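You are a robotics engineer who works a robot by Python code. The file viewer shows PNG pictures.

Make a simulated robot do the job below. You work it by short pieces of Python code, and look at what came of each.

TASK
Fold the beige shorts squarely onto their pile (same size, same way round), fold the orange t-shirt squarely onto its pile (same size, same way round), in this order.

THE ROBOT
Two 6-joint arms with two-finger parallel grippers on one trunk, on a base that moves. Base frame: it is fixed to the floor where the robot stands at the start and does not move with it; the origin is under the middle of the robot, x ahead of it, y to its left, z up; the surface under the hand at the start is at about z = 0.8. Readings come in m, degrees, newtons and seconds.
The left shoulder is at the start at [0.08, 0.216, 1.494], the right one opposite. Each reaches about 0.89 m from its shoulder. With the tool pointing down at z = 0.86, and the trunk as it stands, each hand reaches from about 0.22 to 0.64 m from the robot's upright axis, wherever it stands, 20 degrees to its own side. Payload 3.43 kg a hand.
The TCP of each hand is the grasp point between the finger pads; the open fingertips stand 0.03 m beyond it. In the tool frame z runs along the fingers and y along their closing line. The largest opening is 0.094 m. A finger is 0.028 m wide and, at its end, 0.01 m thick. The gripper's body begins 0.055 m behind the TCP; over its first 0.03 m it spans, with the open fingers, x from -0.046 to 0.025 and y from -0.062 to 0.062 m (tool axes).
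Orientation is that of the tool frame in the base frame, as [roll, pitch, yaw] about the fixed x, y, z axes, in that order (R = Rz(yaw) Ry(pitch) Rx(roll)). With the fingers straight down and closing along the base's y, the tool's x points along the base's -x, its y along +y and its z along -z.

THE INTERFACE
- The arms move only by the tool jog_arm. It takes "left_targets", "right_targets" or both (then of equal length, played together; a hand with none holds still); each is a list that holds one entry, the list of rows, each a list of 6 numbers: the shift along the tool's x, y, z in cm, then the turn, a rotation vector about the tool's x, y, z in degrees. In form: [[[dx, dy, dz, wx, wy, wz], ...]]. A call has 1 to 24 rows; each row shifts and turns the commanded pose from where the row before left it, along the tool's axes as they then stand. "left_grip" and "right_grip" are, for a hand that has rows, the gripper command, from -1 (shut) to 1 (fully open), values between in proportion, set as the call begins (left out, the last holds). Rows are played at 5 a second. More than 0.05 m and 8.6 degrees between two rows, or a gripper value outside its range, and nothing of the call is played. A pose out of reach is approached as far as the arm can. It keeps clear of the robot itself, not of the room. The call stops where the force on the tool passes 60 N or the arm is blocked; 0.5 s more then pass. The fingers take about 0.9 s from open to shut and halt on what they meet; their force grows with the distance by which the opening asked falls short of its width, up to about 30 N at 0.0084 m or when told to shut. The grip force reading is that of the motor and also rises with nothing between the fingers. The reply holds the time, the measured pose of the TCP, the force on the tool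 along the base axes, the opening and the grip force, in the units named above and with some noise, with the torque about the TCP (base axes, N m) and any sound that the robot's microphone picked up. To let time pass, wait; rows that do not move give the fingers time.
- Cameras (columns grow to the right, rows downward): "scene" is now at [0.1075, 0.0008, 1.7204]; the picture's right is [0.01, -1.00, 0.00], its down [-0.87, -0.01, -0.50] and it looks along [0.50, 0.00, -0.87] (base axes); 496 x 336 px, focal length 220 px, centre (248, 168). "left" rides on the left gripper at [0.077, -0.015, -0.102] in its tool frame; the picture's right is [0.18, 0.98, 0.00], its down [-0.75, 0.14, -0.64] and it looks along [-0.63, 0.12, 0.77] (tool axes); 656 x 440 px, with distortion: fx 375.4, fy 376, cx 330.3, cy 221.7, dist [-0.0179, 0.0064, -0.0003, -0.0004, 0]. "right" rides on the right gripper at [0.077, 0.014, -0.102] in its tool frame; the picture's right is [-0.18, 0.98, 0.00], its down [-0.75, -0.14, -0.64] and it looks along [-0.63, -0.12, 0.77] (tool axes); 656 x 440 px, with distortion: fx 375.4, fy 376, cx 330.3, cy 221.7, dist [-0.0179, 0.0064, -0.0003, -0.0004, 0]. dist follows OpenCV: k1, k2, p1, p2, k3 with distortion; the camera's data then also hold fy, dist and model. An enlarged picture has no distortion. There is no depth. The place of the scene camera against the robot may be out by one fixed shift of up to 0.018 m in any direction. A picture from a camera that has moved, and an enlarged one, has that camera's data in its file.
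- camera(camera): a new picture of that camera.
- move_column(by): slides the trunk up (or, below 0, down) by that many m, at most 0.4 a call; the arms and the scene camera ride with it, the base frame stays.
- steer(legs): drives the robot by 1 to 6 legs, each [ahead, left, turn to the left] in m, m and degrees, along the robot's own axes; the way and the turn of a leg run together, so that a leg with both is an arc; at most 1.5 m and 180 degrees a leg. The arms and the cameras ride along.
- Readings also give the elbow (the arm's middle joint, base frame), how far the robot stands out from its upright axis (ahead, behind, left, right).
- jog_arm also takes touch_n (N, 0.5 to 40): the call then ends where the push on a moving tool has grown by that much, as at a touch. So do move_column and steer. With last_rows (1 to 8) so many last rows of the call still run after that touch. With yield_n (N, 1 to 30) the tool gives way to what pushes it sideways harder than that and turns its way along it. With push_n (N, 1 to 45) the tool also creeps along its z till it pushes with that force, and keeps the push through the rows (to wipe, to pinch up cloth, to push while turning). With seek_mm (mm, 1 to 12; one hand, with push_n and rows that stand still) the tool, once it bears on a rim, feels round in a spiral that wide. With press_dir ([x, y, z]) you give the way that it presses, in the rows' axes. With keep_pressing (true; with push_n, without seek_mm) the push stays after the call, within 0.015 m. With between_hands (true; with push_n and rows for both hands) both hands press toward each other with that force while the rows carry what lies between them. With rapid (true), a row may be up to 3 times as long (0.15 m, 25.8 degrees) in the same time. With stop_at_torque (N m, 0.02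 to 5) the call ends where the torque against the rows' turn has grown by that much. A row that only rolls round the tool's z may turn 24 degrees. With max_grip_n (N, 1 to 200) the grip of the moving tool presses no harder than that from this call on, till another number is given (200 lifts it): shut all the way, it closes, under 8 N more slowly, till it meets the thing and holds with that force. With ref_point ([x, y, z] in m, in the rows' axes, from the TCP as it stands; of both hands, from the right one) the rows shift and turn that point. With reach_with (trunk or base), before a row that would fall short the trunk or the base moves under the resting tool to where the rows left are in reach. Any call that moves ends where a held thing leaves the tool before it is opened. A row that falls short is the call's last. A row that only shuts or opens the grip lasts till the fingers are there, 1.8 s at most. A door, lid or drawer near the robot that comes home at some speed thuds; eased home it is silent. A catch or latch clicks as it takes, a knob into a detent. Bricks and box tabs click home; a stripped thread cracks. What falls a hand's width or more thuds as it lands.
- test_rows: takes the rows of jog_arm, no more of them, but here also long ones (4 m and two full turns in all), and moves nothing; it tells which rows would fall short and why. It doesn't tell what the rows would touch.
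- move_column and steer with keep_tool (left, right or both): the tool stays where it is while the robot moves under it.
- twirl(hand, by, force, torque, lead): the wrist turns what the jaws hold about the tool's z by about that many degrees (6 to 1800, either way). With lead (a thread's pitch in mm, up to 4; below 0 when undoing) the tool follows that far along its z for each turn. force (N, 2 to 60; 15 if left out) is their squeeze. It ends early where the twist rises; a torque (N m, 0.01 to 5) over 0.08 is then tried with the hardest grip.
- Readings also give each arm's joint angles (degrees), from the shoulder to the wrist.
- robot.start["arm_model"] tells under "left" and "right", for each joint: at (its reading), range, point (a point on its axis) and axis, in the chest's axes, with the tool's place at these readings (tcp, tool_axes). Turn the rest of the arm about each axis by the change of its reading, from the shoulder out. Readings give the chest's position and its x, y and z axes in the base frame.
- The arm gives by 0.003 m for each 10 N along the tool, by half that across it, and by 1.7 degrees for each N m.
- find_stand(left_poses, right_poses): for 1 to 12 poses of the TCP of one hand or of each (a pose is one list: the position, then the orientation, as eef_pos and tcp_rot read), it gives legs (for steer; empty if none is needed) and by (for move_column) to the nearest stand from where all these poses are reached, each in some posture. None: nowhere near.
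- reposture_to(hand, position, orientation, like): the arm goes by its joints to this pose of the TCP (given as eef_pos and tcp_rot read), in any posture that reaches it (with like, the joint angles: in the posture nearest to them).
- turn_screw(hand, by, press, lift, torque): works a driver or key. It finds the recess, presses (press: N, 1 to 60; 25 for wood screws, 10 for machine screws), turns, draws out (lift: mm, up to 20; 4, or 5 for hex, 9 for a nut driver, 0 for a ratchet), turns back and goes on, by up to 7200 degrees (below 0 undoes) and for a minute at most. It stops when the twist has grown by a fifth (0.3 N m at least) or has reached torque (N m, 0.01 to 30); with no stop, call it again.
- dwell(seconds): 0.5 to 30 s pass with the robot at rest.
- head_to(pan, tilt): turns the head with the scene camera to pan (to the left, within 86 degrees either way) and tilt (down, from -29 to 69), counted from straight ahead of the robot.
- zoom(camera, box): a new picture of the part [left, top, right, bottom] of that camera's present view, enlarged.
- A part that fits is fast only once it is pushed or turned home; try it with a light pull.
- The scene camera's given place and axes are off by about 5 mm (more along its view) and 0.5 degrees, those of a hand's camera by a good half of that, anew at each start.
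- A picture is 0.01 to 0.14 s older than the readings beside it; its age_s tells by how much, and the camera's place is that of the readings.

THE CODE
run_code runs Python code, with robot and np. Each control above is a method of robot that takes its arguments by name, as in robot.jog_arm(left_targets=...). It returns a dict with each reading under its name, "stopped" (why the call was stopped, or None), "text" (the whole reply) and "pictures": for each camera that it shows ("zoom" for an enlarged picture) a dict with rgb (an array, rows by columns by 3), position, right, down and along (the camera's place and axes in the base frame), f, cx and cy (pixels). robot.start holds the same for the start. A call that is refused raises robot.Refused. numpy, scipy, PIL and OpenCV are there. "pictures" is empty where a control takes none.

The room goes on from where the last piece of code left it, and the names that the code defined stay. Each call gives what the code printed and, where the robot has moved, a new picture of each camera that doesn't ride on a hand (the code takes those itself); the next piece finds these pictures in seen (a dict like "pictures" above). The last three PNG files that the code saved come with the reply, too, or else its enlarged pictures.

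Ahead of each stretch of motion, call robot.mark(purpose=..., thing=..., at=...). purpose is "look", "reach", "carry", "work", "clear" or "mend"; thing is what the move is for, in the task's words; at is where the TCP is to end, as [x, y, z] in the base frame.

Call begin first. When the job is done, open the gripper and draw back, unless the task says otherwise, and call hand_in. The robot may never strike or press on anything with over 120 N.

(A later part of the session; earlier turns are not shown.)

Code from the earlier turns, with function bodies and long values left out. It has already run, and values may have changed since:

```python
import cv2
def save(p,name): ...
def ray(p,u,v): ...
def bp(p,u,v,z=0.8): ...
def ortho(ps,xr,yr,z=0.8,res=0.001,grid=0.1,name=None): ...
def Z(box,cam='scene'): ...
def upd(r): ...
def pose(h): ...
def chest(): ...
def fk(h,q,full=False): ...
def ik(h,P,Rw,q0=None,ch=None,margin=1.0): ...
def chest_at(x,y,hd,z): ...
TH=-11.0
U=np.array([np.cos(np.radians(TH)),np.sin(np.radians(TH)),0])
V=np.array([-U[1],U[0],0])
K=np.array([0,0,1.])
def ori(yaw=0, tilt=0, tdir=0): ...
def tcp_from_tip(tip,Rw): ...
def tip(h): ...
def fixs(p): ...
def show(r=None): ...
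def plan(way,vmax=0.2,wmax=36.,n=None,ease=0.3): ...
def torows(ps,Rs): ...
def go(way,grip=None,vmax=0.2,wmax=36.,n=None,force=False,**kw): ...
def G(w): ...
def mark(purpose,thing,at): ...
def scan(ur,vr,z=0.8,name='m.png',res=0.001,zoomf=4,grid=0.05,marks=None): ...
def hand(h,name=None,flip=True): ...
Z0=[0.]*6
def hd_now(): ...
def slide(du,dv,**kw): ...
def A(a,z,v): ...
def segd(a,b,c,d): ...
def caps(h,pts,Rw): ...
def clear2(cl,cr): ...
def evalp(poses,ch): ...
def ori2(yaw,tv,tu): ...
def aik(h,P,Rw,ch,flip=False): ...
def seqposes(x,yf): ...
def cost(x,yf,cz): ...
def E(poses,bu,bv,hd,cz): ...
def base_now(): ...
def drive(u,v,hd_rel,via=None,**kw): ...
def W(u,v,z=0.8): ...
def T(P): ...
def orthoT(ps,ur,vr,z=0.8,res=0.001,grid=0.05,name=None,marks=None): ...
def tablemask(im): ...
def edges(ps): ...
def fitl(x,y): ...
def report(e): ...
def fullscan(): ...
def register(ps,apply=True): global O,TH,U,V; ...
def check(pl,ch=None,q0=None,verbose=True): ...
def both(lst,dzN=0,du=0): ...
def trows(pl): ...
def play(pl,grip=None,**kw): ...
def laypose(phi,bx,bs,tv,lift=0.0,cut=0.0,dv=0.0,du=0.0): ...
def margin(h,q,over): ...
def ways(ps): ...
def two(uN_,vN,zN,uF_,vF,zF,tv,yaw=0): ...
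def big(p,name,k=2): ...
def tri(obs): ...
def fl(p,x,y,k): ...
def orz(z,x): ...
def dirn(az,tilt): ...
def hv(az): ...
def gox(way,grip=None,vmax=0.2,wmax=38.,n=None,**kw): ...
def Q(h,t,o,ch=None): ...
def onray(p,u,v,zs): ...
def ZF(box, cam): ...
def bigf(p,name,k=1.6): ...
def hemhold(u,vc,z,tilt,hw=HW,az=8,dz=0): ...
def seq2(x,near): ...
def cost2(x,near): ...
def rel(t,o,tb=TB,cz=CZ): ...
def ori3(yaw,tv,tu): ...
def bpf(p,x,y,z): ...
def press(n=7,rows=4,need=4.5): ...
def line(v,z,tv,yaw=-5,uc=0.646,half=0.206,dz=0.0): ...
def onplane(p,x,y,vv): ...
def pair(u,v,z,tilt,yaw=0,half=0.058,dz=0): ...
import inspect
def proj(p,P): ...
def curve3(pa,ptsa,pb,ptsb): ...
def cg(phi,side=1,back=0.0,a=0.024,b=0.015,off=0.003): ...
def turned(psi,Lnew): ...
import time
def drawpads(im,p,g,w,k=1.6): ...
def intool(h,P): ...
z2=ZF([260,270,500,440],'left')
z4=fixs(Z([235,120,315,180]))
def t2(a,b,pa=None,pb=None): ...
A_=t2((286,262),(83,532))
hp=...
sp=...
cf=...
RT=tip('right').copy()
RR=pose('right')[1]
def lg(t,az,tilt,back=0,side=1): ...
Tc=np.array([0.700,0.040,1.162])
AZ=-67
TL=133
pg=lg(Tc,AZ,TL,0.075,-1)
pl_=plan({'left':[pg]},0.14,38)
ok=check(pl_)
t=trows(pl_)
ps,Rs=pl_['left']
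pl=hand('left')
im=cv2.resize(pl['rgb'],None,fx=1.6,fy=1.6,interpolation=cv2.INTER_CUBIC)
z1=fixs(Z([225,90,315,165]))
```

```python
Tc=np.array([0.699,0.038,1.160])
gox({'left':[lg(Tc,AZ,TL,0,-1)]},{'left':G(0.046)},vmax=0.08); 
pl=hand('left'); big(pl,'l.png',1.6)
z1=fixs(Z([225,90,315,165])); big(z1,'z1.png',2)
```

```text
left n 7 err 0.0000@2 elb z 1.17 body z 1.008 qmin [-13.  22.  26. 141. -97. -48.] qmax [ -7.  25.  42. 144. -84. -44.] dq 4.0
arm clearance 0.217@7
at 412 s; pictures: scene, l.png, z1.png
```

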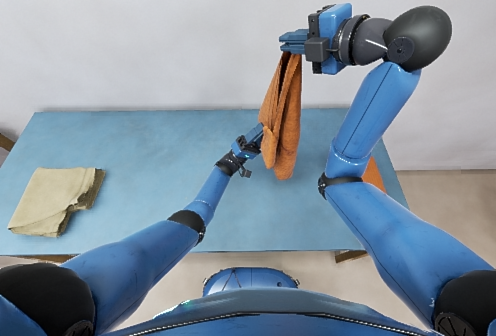

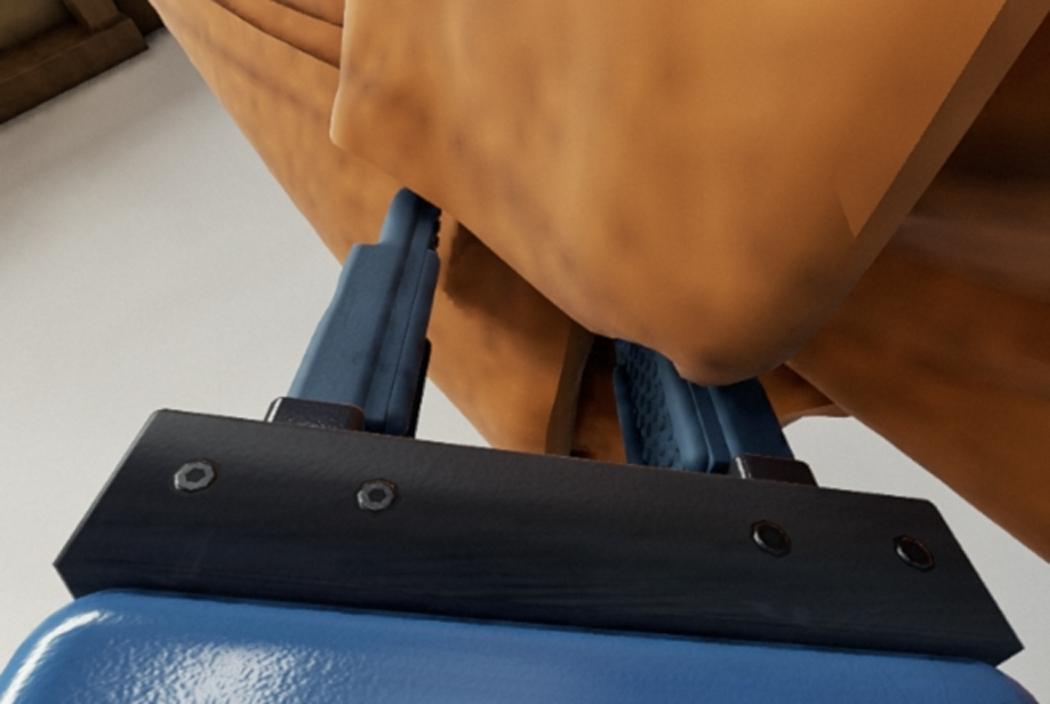

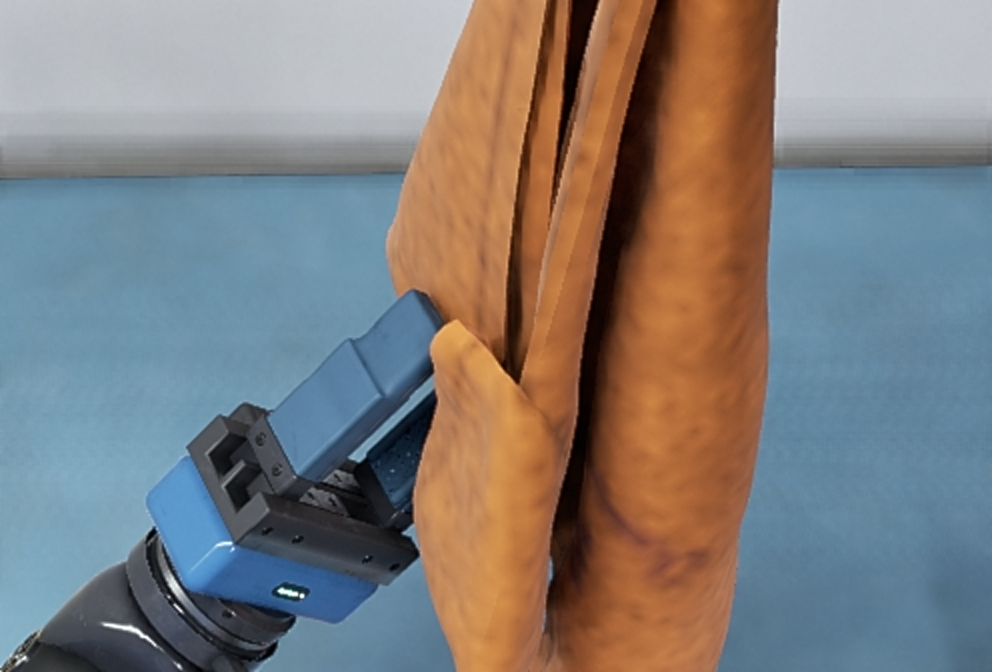

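```python
r=upd(robot.jog_arm(left_targets=[[[-0.15,0,0,0,0,0],[-0.15,0,0,0,0,0],Z0]],left_grip=G(0.018)))
r=upd(robot.jog_arm(left_targets=[[Z0]*3],left_grip=-1)); show()
pl=hand('left'); big(pl,'l.png',1.6)
z1=fixs(Z([225,90,315,165])); big(z1,'z1.png',2)
```

```text
left tip [0.7016 0.0388 1.1597] rot [-47.1, 0.0, -165.7] F [0.2, 1.3, 1.7] open 0.005 g 19.5 q [-13.2, 23.0, 0.0, 41.4, 144.3, -83.8, -44.1]
right tip [0.6799 0.0297 1.4551] rot [-113.9, 0.0, -56.7] F [-0.2, -0.3, -0.9] open 0.0057 g 29.9 q [-2.8, 40.3, 0.0, 134.6, 39.3, -109.9, -93.6]
base uv [0.1162 0.0954] -10.3 chest z 1.4899 t 417.8 stopped None
at 420 s; pictures: scene, l.png, z1.png
```

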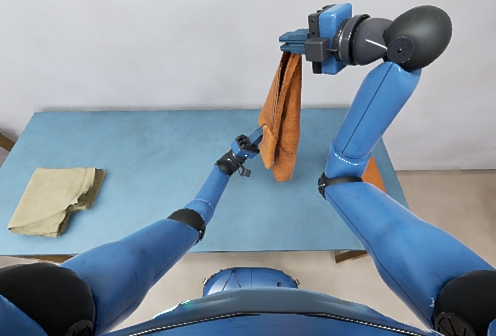

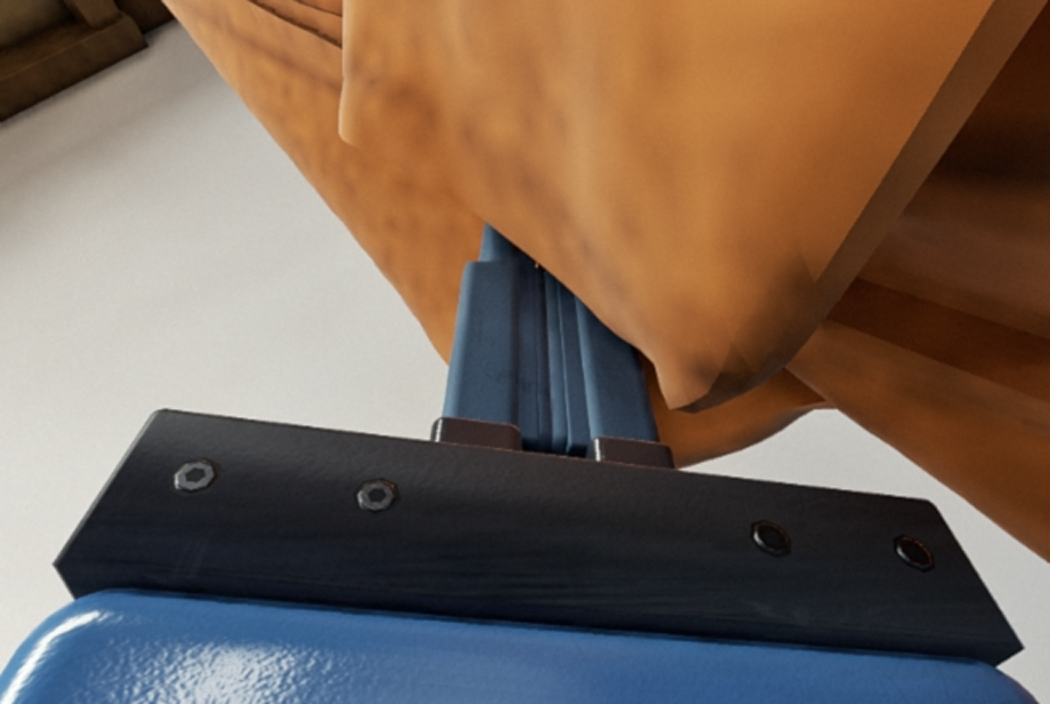

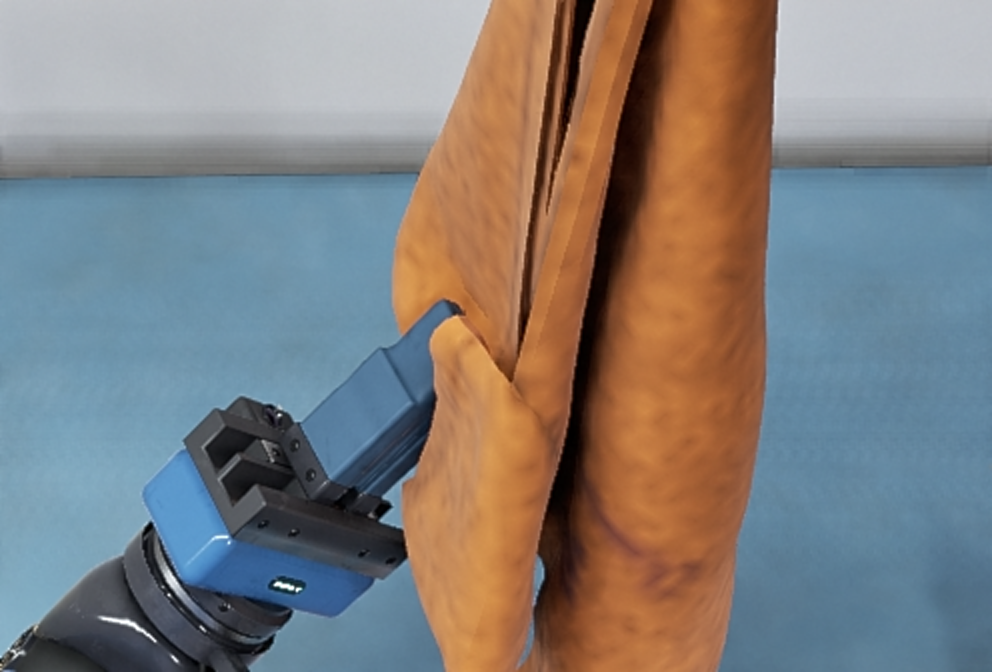

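```python
def lo(az,tl): return orz(dirn(az,tl),hv(az-90))
l1=(W(0.715,0.062,1.178),lo(-65,127)); l2=(W(0.715,0.135,1.235),lo(-58,105))
gox({'left':[l1,l2]},vmax=0.08,wmax=25); show()
print(np.linalg.norm(tip('left')-tip('right')))
pl=hand('left'); big(pl,'l.png',1.6)
z1=fixs(Z([190,30,350,190])); big(z1,'z1.png',2)
```

```text
left n 10 err 0.0000@10 elb z 1.13 body z 1.056 qmin [-13.   6.  41.  99. -84. -44.] qmax [  4.  23.  98. 144. -58.   7.] dq 8.0
arm clearance 0.219@0
left tip [0.715  0.1357 1.2342] rot [-74.8, -0.2, -157.0] F [-0.3, 0.7, 0.6] open 0.0027 g 13.0 q [4.2, 6.2, 0.0, 97.5, 99.6, -58.8, 7.2]
right tip [0.6799 0.0298 1.4551] rot [-113.9, 0.0, -56.7] F [-0.5, -1.9, 0.1] open 0.0057 g 29.7 q [-2.8, 40.3, 0.0, 134.6, 39.3, -110.0, -93.5]
base uv [0.1163 0.0954] -10.3 chest z 1.4899 t 425.8 stopped None
0.24751894941014194
at 428 s; pictures: scene, l.png, z1.png
```

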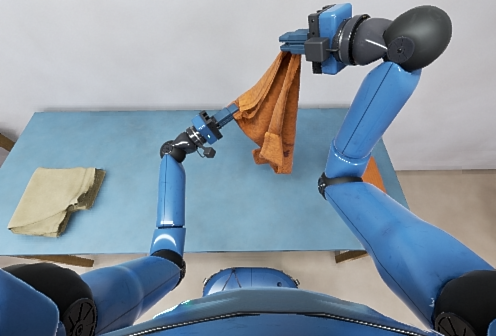

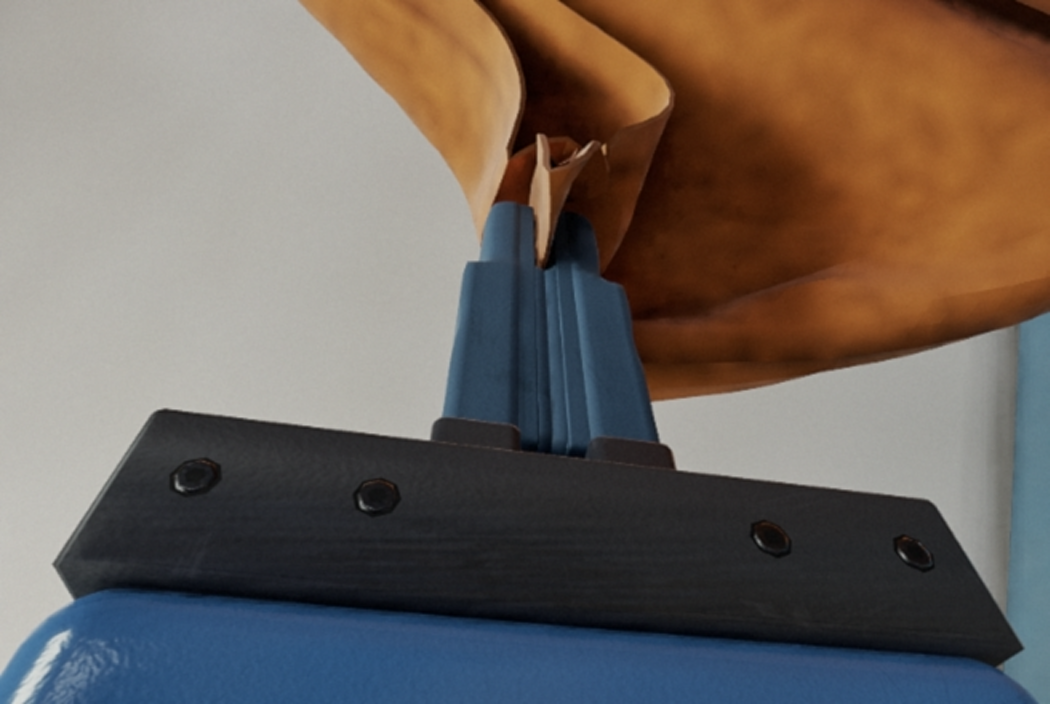

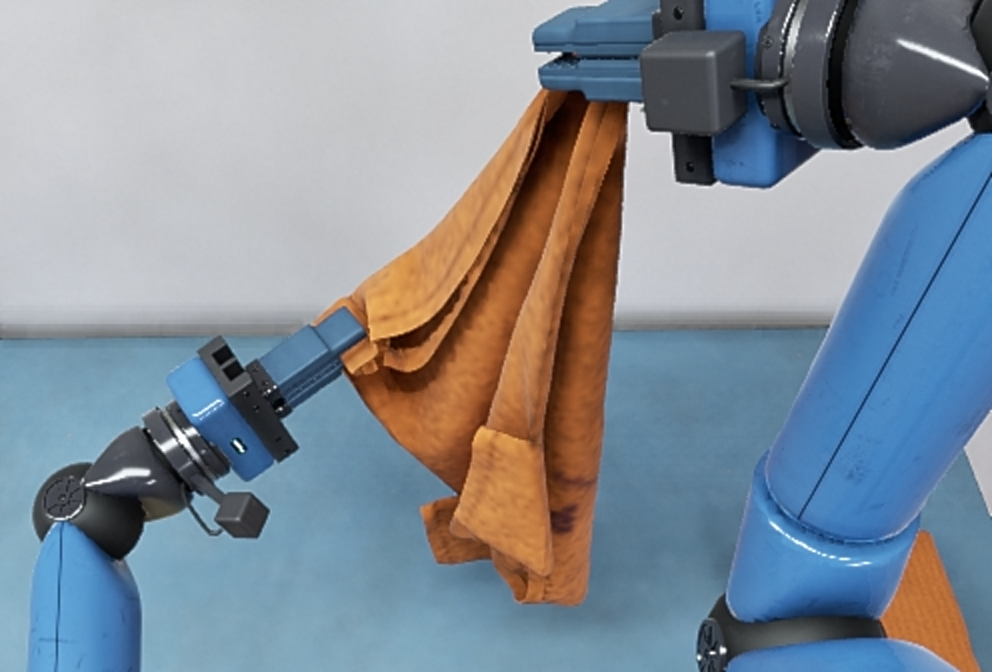

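```python
def hh(u,vc,z,tl,hw,azl=-45,azr=35,dz=0):
    return {'left':(W(u,vc+hw,z+dz),lo(azl,tl)),'right':(W(u,vc-hw,z-dz),orz(dirn(azr,tl),hv(azr-90)))}
p1=hh(0.80,0.07,1.37,62,0.135)
pm={'left':(W(0.75,0.185,1.30),lo(-52,84)),'right':(W(0.735,-0.02,1.425),orz(dirn(39,64),hv(-51)))}
pl_=plan(ways([pm,p1]),0.10,28); ok=check(pl_); t=trows(pl_); print(ok,t[:300])
def gaps(pl_): return np.linalg.norm((pl_['left'][0]+pl_['left'][1].apply([0,0,0.03]))-(pl_['right'][0]+pl_['right'][1].apply([0,0,0.03])),axis=1).round(3)
print(gaps(pl_))
if ok and 'every row' in t:
    mark('mend','orange t-shirt',tcp_from_tip(*p1['left'])); play(pl_); show(); time.sleep(1.5)
    z1=fixs(Z([150,0,390,190])); big(z1,'z1.png',2)
    pr=hand('right'); big(pr,'r.png',1.6); pl=hand('left'); big(pl,'l.png',1.6)
```

```text
left n 11 err 0.0000@0 elb z 1.13 body z 1.152 qmin [  4.   6.  97.  43. -96.   7.] qmax [ 10.  39. 114. 100. -59.  66.] dq 9.0
right n 11 err 0.0000@10 elb z 1.22 body z 1.355 qmin [  -3.   37.  112.   37. -110. -110.] qmax [  7.  40. 135.  40. -95. -94.] dq 3.0
arm clearance 0.213@4
True every row is in reach
[0.248 0.245 0.241 0.239 0.239 0.24  0.242 0.245 0.251 0.259 0.267 0.27 ]
left tip [0.7997 0.2038 1.371 ] rot [-118.3, 0.1, -143.7] F [-1.1, -0.4, 0.5] open 0.0027 g 13.4 q [6.5, 38.7, 0.0, 110.0, 42.7, -96.4, 66.3]
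right tip [ 0.8001 -0.0656  1.37  ] rot [-117.9, -0.2, -63.8] F [3.4, 0.1, 0.3] open 0.0057 g 29.8 q [6.7, 37.4, 0.0, 112.3, 37.2, -94.5, -110.4]
base uv [0.1162 0.0954] -10.3 chest z 1.4899 t 434.0 stopped None
at 438 s; pictures: scene, z1.png, r.png, l.png
```

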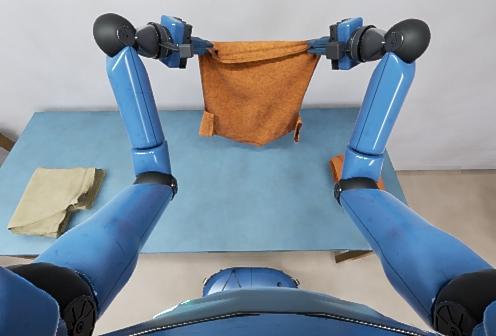

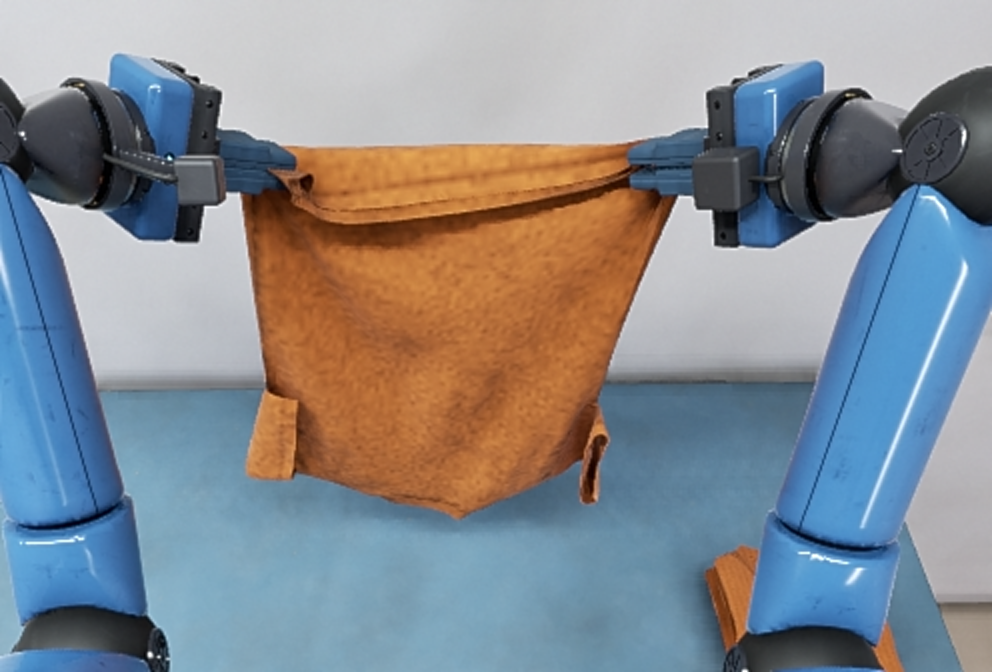

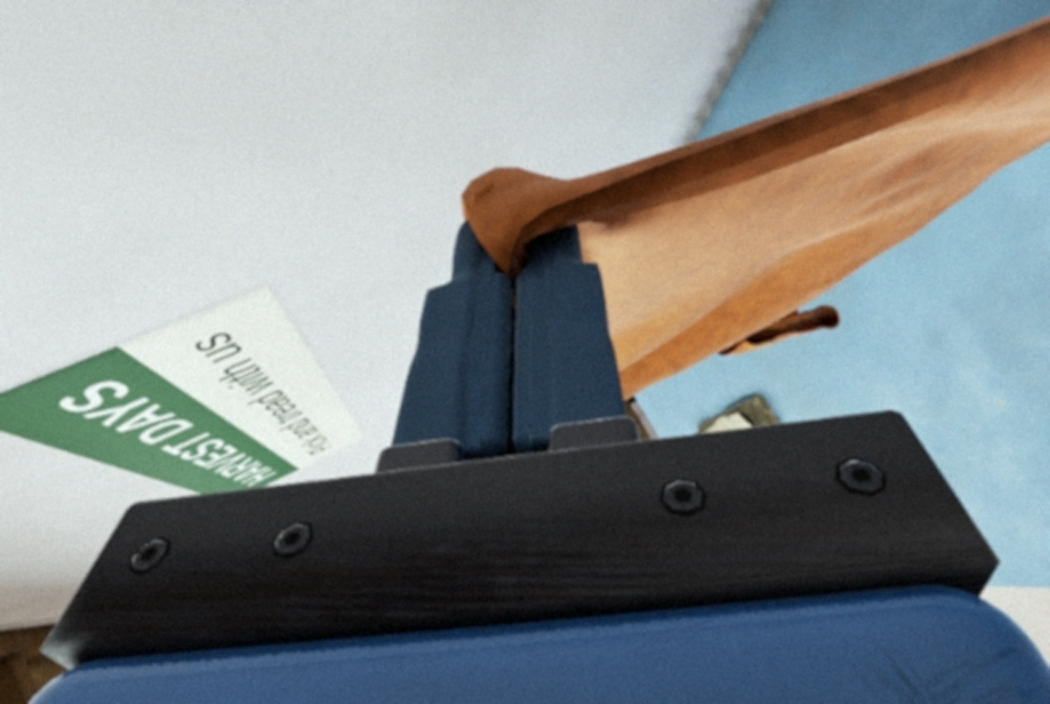

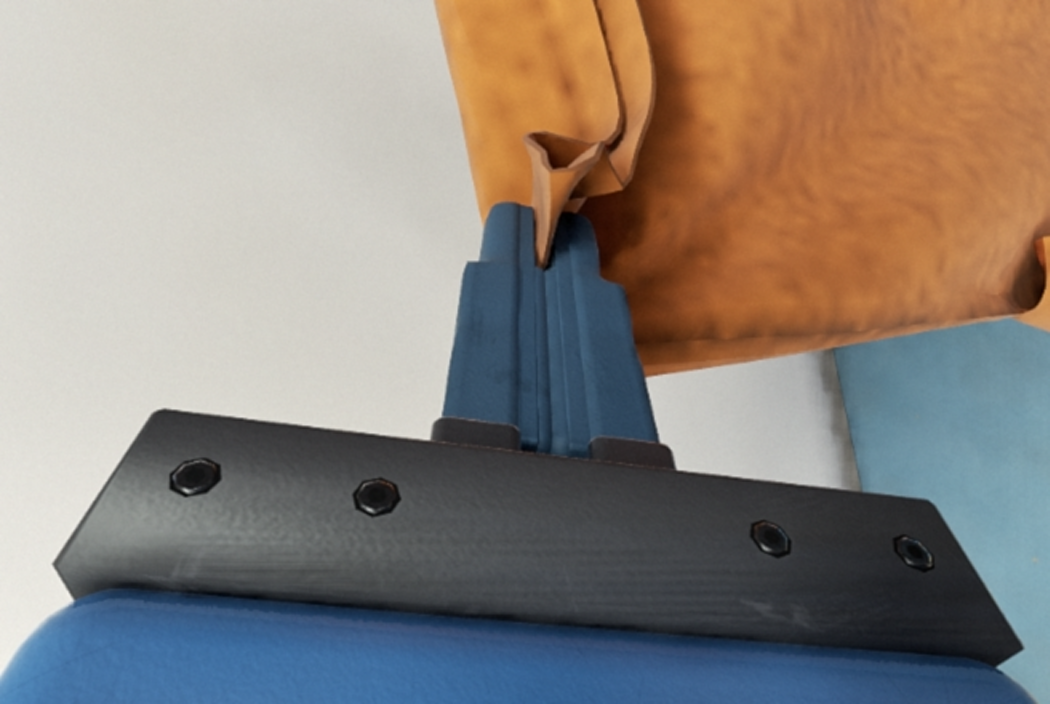

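```python
z1=fixs(Z([190,85,320,165])); big(z1,'z1.png',2)
z3=fixs(Z([185,20,335,80])); big(z3,'z3.png',2)
for P in [W(0.80,0.07,zz) for zz in (0.89,0.95,1.05)]+[W(0.80,0.07+s*0.05,0.89) for s in (1,-1)]+[W(0.80,0.07+s*0.177,1.06) for s in (1,-1)]:
    print(T(P).round(3),(np.array(proj(z1,P))*2).round(0))
```

```text
[0.8  0.07 0.89] [495. 520.]
[0.8  0.07 0.95] [498. 460.]
[0.8  0.07 1.05] [503. 343.]
[0.8  0.12 0.89] [411. 521.]
[0.8  0.02 0.89] [579. 519.]
[0.8   0.247 1.06 ] [156. 333.]
[ 0.8   -0.107  1.06 ] [851. 326.]
at 443 s; pictures: z1.png, z3.png
```

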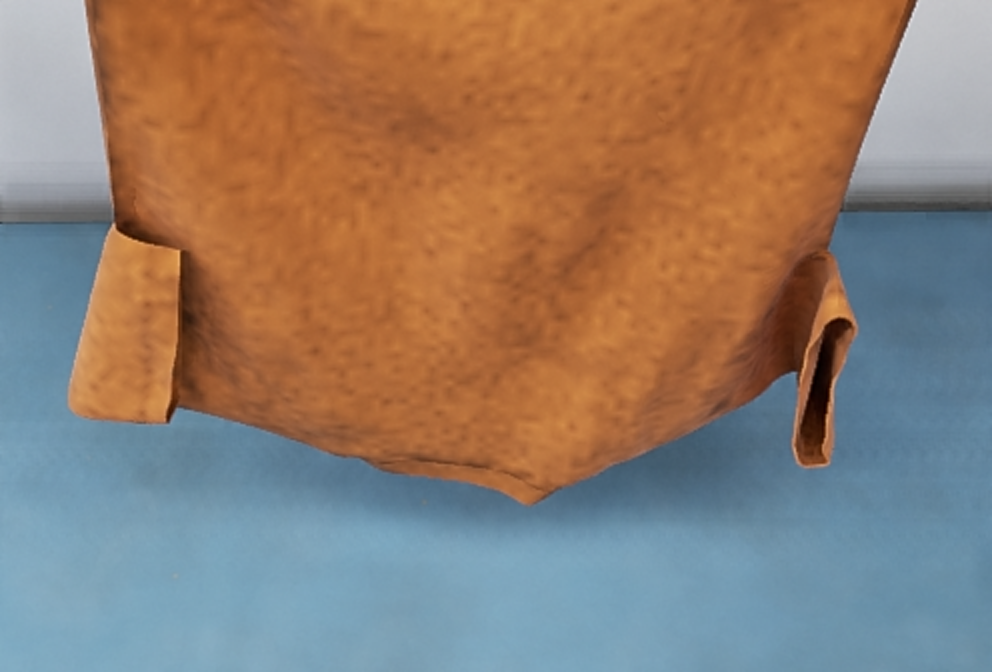

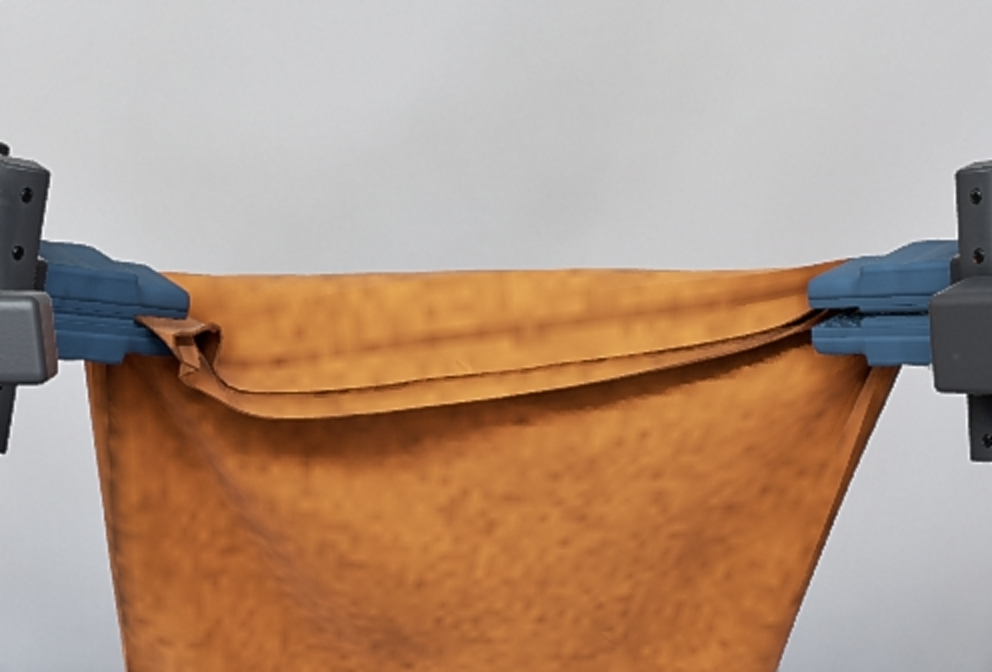

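```python
def hh(u,vc,z,tl,hw=0.134,azl=-45,azr=35,du=0):
    return {'left':(W(u+du,vc+hw,z),lo(azl,tl)),'right':(W(u-du,vc-hw,z),orz(dirn(azr,tl),hv(azr-90)))}
lay=[hh(0.955,0.035,1.305,60),hh(0.935,0.05,1.258,58),hh(0.875,0.098,1.205,56),hh(0.80,0.125,1.15,54,du=0.002),hh(0.63,0.125,1.005,48,du=0.005),hh(0.435,0.11,0.824,40,azl=-42,azr=33,du=0.007)]
plA=plan(ways(lay[:1]),0.16,30); print(check(plA),trows(plA)[:300])
E(lay,0.116,0.095,-0.2,1.49)
pl_=plan(ways(lay),0.14,30); print(check(pl_)); print(trows(pl_)[:1200])
```

```text
left n 7 err 0.0000@6 elb z 1.23 body z 1.294 qmin [  2.  39.  65.  40. -96.  49.] qmax [  7.  53. 110.  43. -73.  66.] dq 9.0
right n 7 err 0.0000@0 elb z 1.22 body z 1.294 qmin [   7.   37.   67.   37.  -94. -129.] qmax [   8.   52.  112.   39.  -73. -110.] dq 9.0
arm clearance 0.239@7
True every row is in reach
margin 32.7 clear 0.213
    ('left', [0.0, 54.0, 63.0, 40.0, -72.0, 49.0], 1.31)
    ('right', [9.0, 52.0, 68.0, 39.0, -73.0, -129.0], 1.3)
    0.239
    ('left', [2.0, 48.0, 67.0, 40.0, -73.0, 47.0], 1.28)
    ('right', [7.0, 46.0, 73.0, 37.0, -73.0, -129.0], 1.26)
    0.239
    ('left', [6.0, 37.0, 81.0, 41.0, -79.0, 45.0], 1.22)
    ('right', [3.0, 33.0, 87.0, 32.0, -74.0, -123.0], 1.21)
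    0.239
    ('left', [10.0, 24.0, 94.0, 42.0, -82.0, 43.0], 1.17)
    ('right', [-1.0, 19.0, 101.0, 29.0, -74.0, -121.0], 1.16)
    0.238
    ('left', [13.0, -5.0, 108.0, 40.0, -77.0, 32.0], 1.13)
    ('right', [-3.0, -11.0, 114.0, 27.0, -63.0, -126.0], 1.13)
    0.238
    ('left', [15.0, -29.0, 97.0, 43.0, -52.0, 11.0], 1.16)
    ('right', [-8.0, -33.0, 99.0, 30.0, -33.0, -136.0], 1.17)
    0.213
left n 35 err 0.0000@1 elb z 1.13 body z 0.849 qmin [  2. -30.  66.  39. -96.  10.] qmax [ 17.  54. 110.  43. -53.  66.] dq 10.0
right n 35 err 0.0000@1 elb z 1.13 body z 0.849 qmin [ -10.  -33.   68.   27.  -94. -135.] qmax [   8.   53.  113.   39.  -33. -110.] dq 10.0
arm clearance 0.213@35
True
every row is in reach
at 450 s; pictures: scene
```

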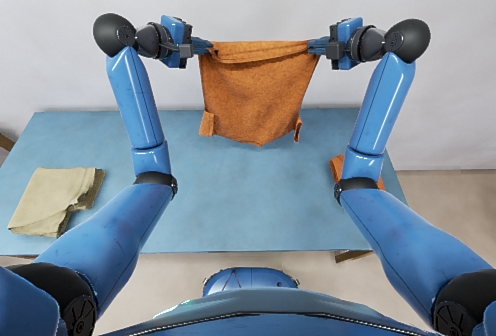

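```python
mark('mend','orange t-shirt',tcp_from_tip(*lay[-1]['left']))
play(plan(ways(lay[:1]),0.13,30)); show(); time.sleep(1.0)
z1=fixs(Z([190,40,350,160])); big(z1,'z1.png',2)
```

```text
left tip [0.9547 0.1686 1.3063] rot [-119.5, 0.1, -143.8] F [-0.1, 1.2, 0.4] open 0.0027 g 12.4 q [1.8, 53.0, 0.0, 65.8, 40.4, -72.7, 49.1]
right tip [ 0.9542 -0.0985  1.3042] rot [-119.7, 0.2, -63.9] F [1.4, 0.5, -0.5] open 0.0057 g 30.0 q [7.6, 51.9, 0.0, 67.7, 39.1, -72.7, -128.9]
base uv [0.1162 0.0954] -10.3 chest z 1.49 t 452.5 stopped None
at 454 s; pictures: scene, z1.png
```

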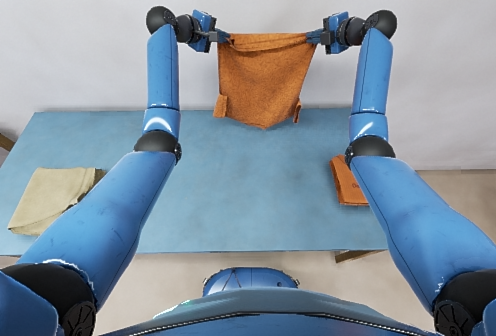

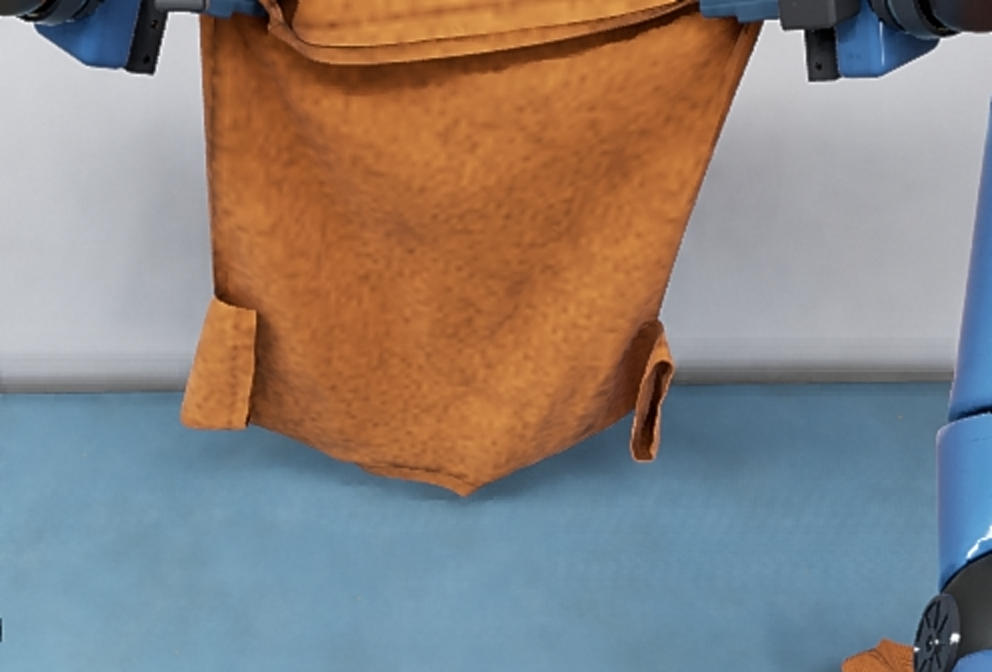

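```python
mid=hh(0.70,0.125,1.065,50,du=0.004)
gox(ways(lay[1:4]+[mid]),vmax=0.14); show()
z1=fixs(Z([170,70,330,190])); big(z1,'z1.png',2)
pr=hand('right'); big(pr,'r.png',1.6); pl=hand('left'); big(pl,'l.png',1.6)
```

```text
left n 16 err 0.0000@16 elb z 1.13 body z 1.072 qmin [  2.   6.  66.  40. -83.  38.] qmax [ 13.  53. 106.  42. -73.  49.] dq 4.0
right n 16 err 0.0000@16 elb z 1.13 body z 1.072 qmin [  -3.    2.   68.   27.  -74. -129.] qmax [   8.   52.  110.   39.  -70. -121.] dq 5.0
arm clearance 0.238@16
left tip [0.7043 0.2605 1.0653] rot [-130.0, -0.1, -143.9] F [0.2, 0.8, 0.7] open 0.0027 g 13.0 q [13.3, 5.9, 0.0, 105.9, 40.6, -81.5, 38.0]
right tip [ 0.6951 -0.0104  1.0659] rot [-130.3, 0.2, -63.8] F [2.0, 0.4, 0.5] open 0.0057 g 29.9 q [-2.7, 1.9, 0.0, 111.0, 26.7, -70.5, -122.6]
base uv [0.1163 0.0954] -10.3 chest z 1.4899 t 461.7 stopped None
at 465 s; pictures: scene, z1.png, r.png, l.png
```

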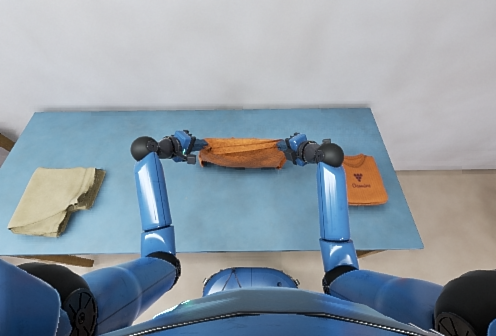

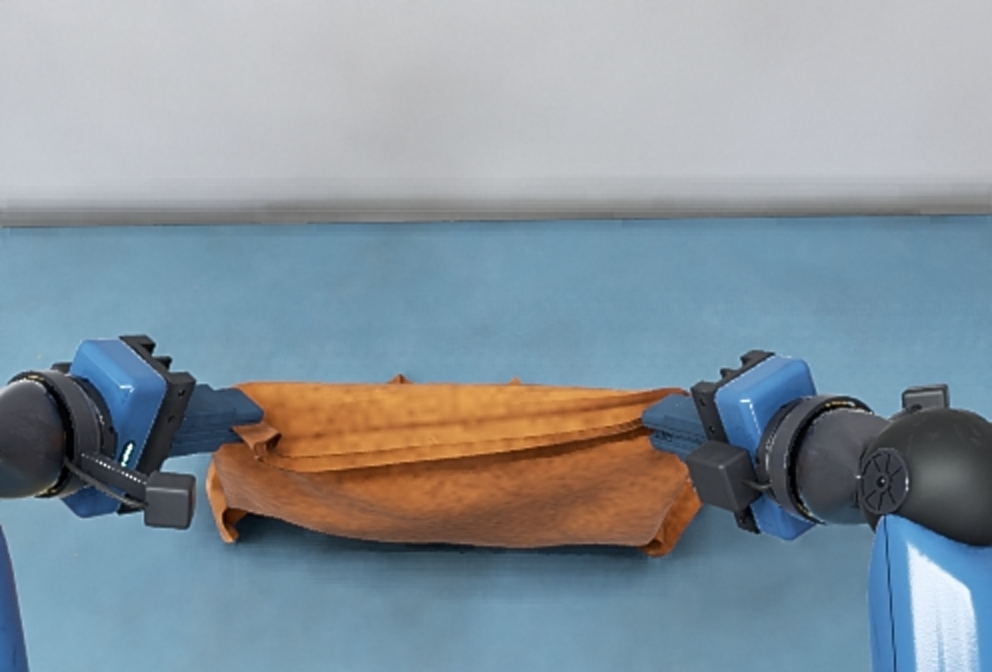

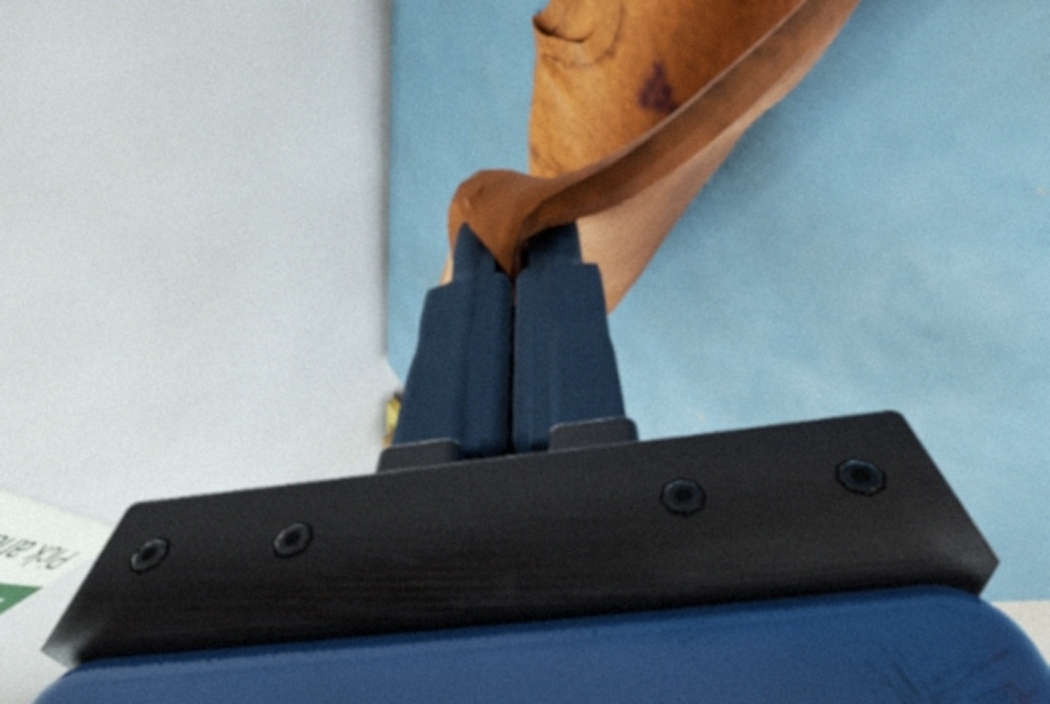

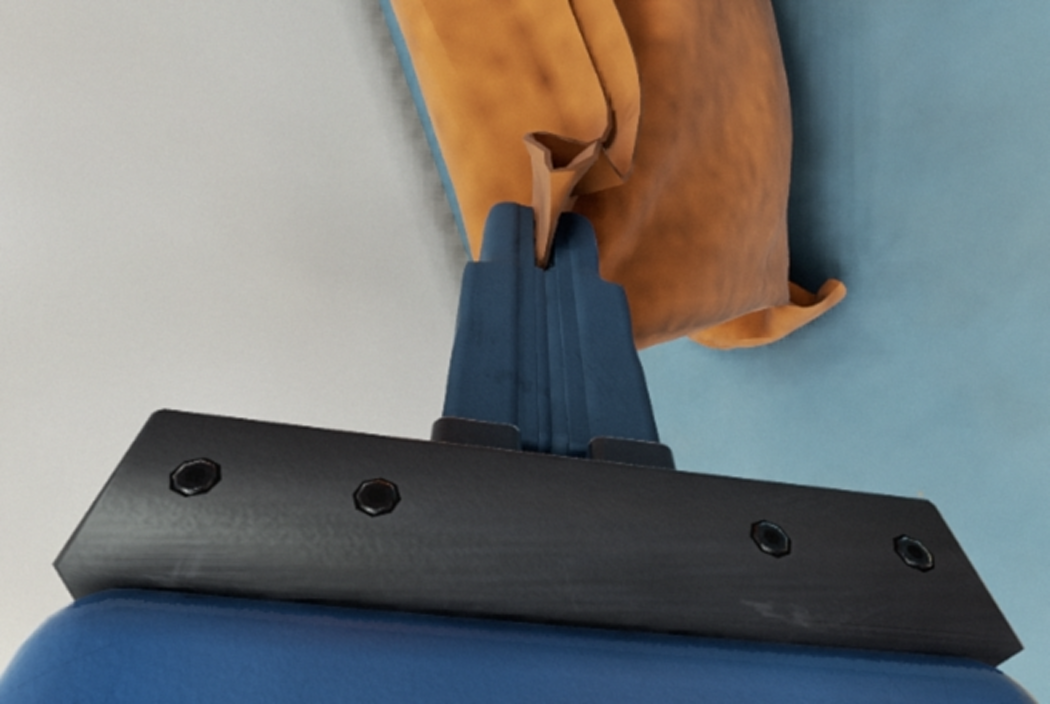

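```python
gox(ways(lay[4:]),vmax=0.14); show()
z1=fixs(Z([150,125,350,260])); big(z1,'z1.png',2)
pr=hand('right'); big(pr,'r.png',1.6); pl=hand('left'); big(pl,'l.png',1.6)
```

```text
left n 15 err 0.0000@1 elb z 1.13 body z 0.849 qmin [ 13. -30.  98.  40. -81.  10.] qmax [ 17.   6. 109.  43. -53.  38.] dq 3.0
right n 15 err 0.0000@0 elb z 1.13 body z 0.849 qmin [ -10.  -33.   99.   26.  -70. -135.] qmax [  -3.    2.  113.   30.  -33. -123.] dq 4.0
arm clearance 0.213@15
left tip [0.4404 0.2448 0.8246] rot [-140.2, 0.1, -140.8] F [0.1, 0.5, 1.2] open 0.0027 g 13.3 q [17.4, -30.1, 0.0, 98.2, 42.8, -53.0, 9.8]
right tip [ 0.4284 -0.0257  0.8238] rot [-140.3, -0.2, -65.7] F [1.7, 0.5, -1.0] open 0.0057 g 30.6 q [-9.0, -32.8, 0.0, 99.3, 29.8, -33.2, -135.8]
base uv [0.1162 0.0954] -10.3 chest z 1.4898 t 471.8 stopped None
at 475 s; pictures: scene, z1.png, r.png, l.png
```

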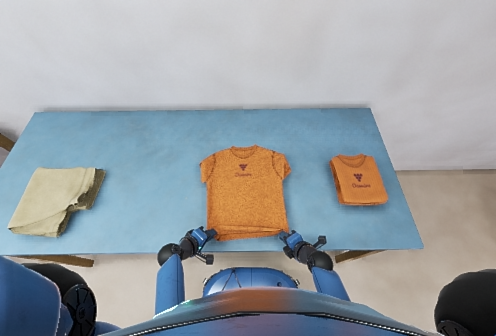

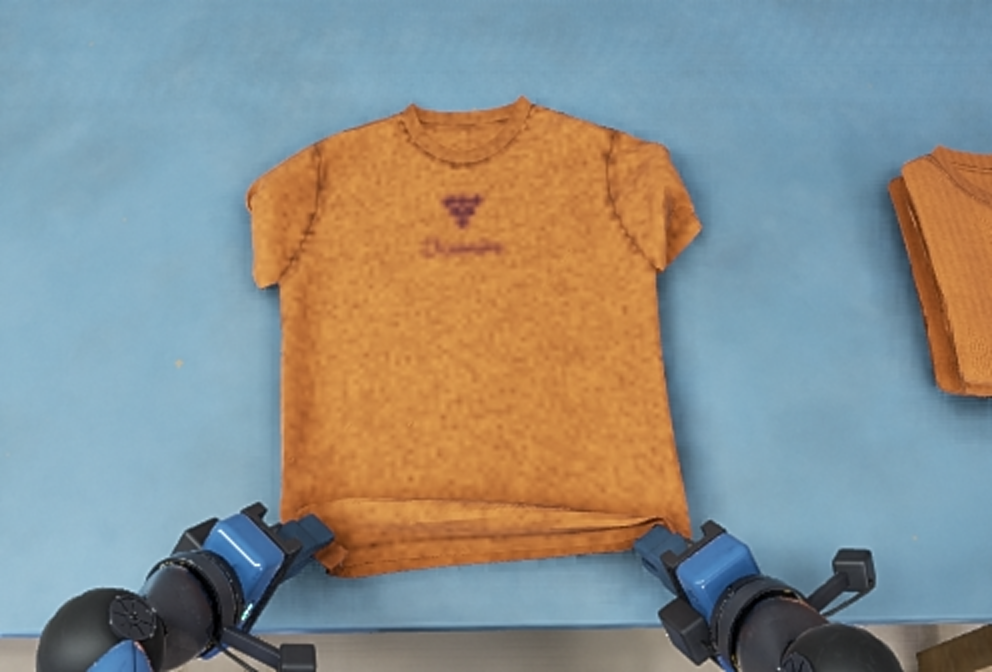

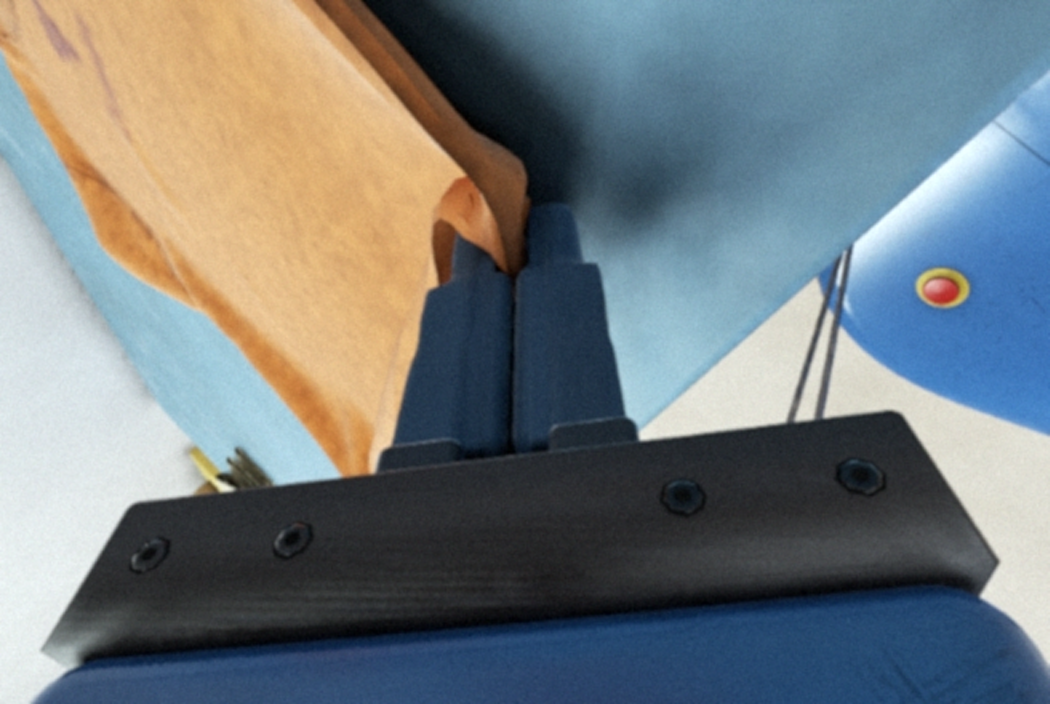

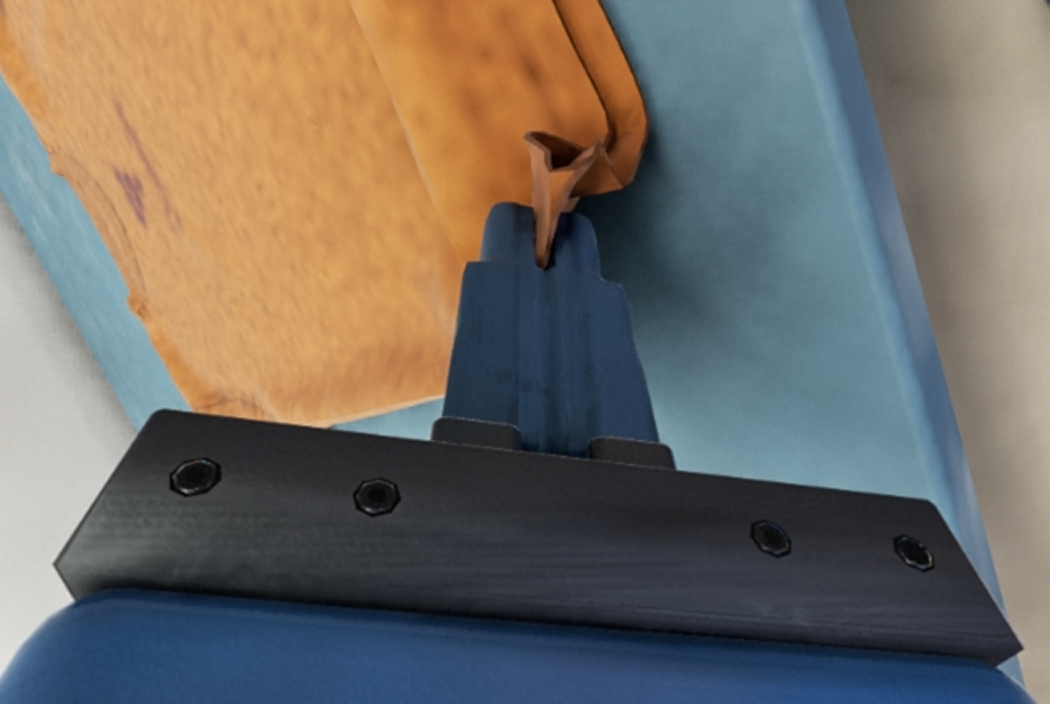

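```python
def shifted(h,du,dv,dz,o=None): return (tip(h)+du*U+dv*V+dz*K, o or pose(h)[1])
mark('clear','orange t-shirt',W(0.42,0.30,0.92))
upd(robot.jog_arm(left_targets=[[Z0]*2],right_targets=[[Z0]*2],left_grip=G(0.022),right_grip=G(0.022)))
gox({'left':[shifted('left',-0.022,0.024,0.008),shifted('left',-0.028,0.055,0.075)],'right':[shifted('right',-0.024,-0.022,0.008),shifted('right',-0.026,-0.055,0.075)]},vmax=0.09); show()
z1=fixs(Z([170,130,330,260])); big(z1,'z1.png',2)
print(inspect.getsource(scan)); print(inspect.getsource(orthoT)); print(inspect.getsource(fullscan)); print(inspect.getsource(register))
```

```text
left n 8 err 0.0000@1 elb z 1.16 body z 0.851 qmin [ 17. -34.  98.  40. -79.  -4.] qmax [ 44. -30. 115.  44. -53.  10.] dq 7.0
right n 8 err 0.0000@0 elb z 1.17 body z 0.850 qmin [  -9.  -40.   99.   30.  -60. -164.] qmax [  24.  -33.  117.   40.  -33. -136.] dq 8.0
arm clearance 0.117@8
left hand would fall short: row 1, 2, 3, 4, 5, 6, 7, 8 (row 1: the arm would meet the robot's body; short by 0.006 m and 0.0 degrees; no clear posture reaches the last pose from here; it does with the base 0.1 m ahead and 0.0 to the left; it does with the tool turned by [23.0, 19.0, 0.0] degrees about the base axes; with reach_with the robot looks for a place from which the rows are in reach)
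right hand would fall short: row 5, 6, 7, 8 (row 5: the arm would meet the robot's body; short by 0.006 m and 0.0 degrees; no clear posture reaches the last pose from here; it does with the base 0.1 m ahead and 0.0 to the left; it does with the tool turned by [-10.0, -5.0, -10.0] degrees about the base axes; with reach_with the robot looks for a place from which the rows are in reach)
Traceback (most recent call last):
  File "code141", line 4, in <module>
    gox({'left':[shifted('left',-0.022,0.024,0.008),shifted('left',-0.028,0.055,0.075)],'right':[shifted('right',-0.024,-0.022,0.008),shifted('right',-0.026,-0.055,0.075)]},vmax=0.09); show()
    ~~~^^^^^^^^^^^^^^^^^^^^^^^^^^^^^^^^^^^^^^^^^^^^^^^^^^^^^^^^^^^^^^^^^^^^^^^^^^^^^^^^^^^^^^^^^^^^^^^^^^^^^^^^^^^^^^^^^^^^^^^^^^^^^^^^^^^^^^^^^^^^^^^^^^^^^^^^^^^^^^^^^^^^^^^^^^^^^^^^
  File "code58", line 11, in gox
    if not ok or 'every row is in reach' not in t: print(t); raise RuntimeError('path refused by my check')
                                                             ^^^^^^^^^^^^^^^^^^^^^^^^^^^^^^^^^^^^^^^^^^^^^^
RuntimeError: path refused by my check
at 476 s; pictures: scene
```

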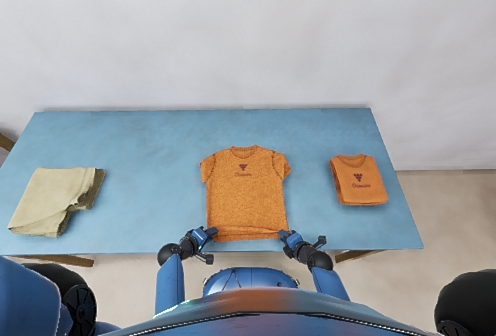

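```python
slide(-0.05,0); show()
z1=fixs(Z([170,125,330,250])); big(z1,'z1.png',2)
pr=hand('right'); big(pr,'r.png',1.6); pl=hand('left'); big(pl,'l.png',1.6)
```

```text
left tip [0.3866 0.2446 0.8265] rot [-140.0, 0.2, -140.9] F [0.0, 0.0, 0.0] open 0.0217 g 0.1 q [17.4, -30.1, 0.0, 98.3, 42.7, -53.1, 10.0]
right tip [ 0.3743 -0.0257  0.8253] rot [-140.0, -0.3, -65.7] F [1.4, 0.2, -0.3] open 0.0217 g 0.1 q [-9.1, -32.9, 0.0, 99.3, 29.9, -33.1, -135.9]
base uv [0.0689 0.0912] -10.1 chest z 1.4899 t 477.6 stopped None
at 478 s; pictures: scene, z1.png, r.png, l.png
```

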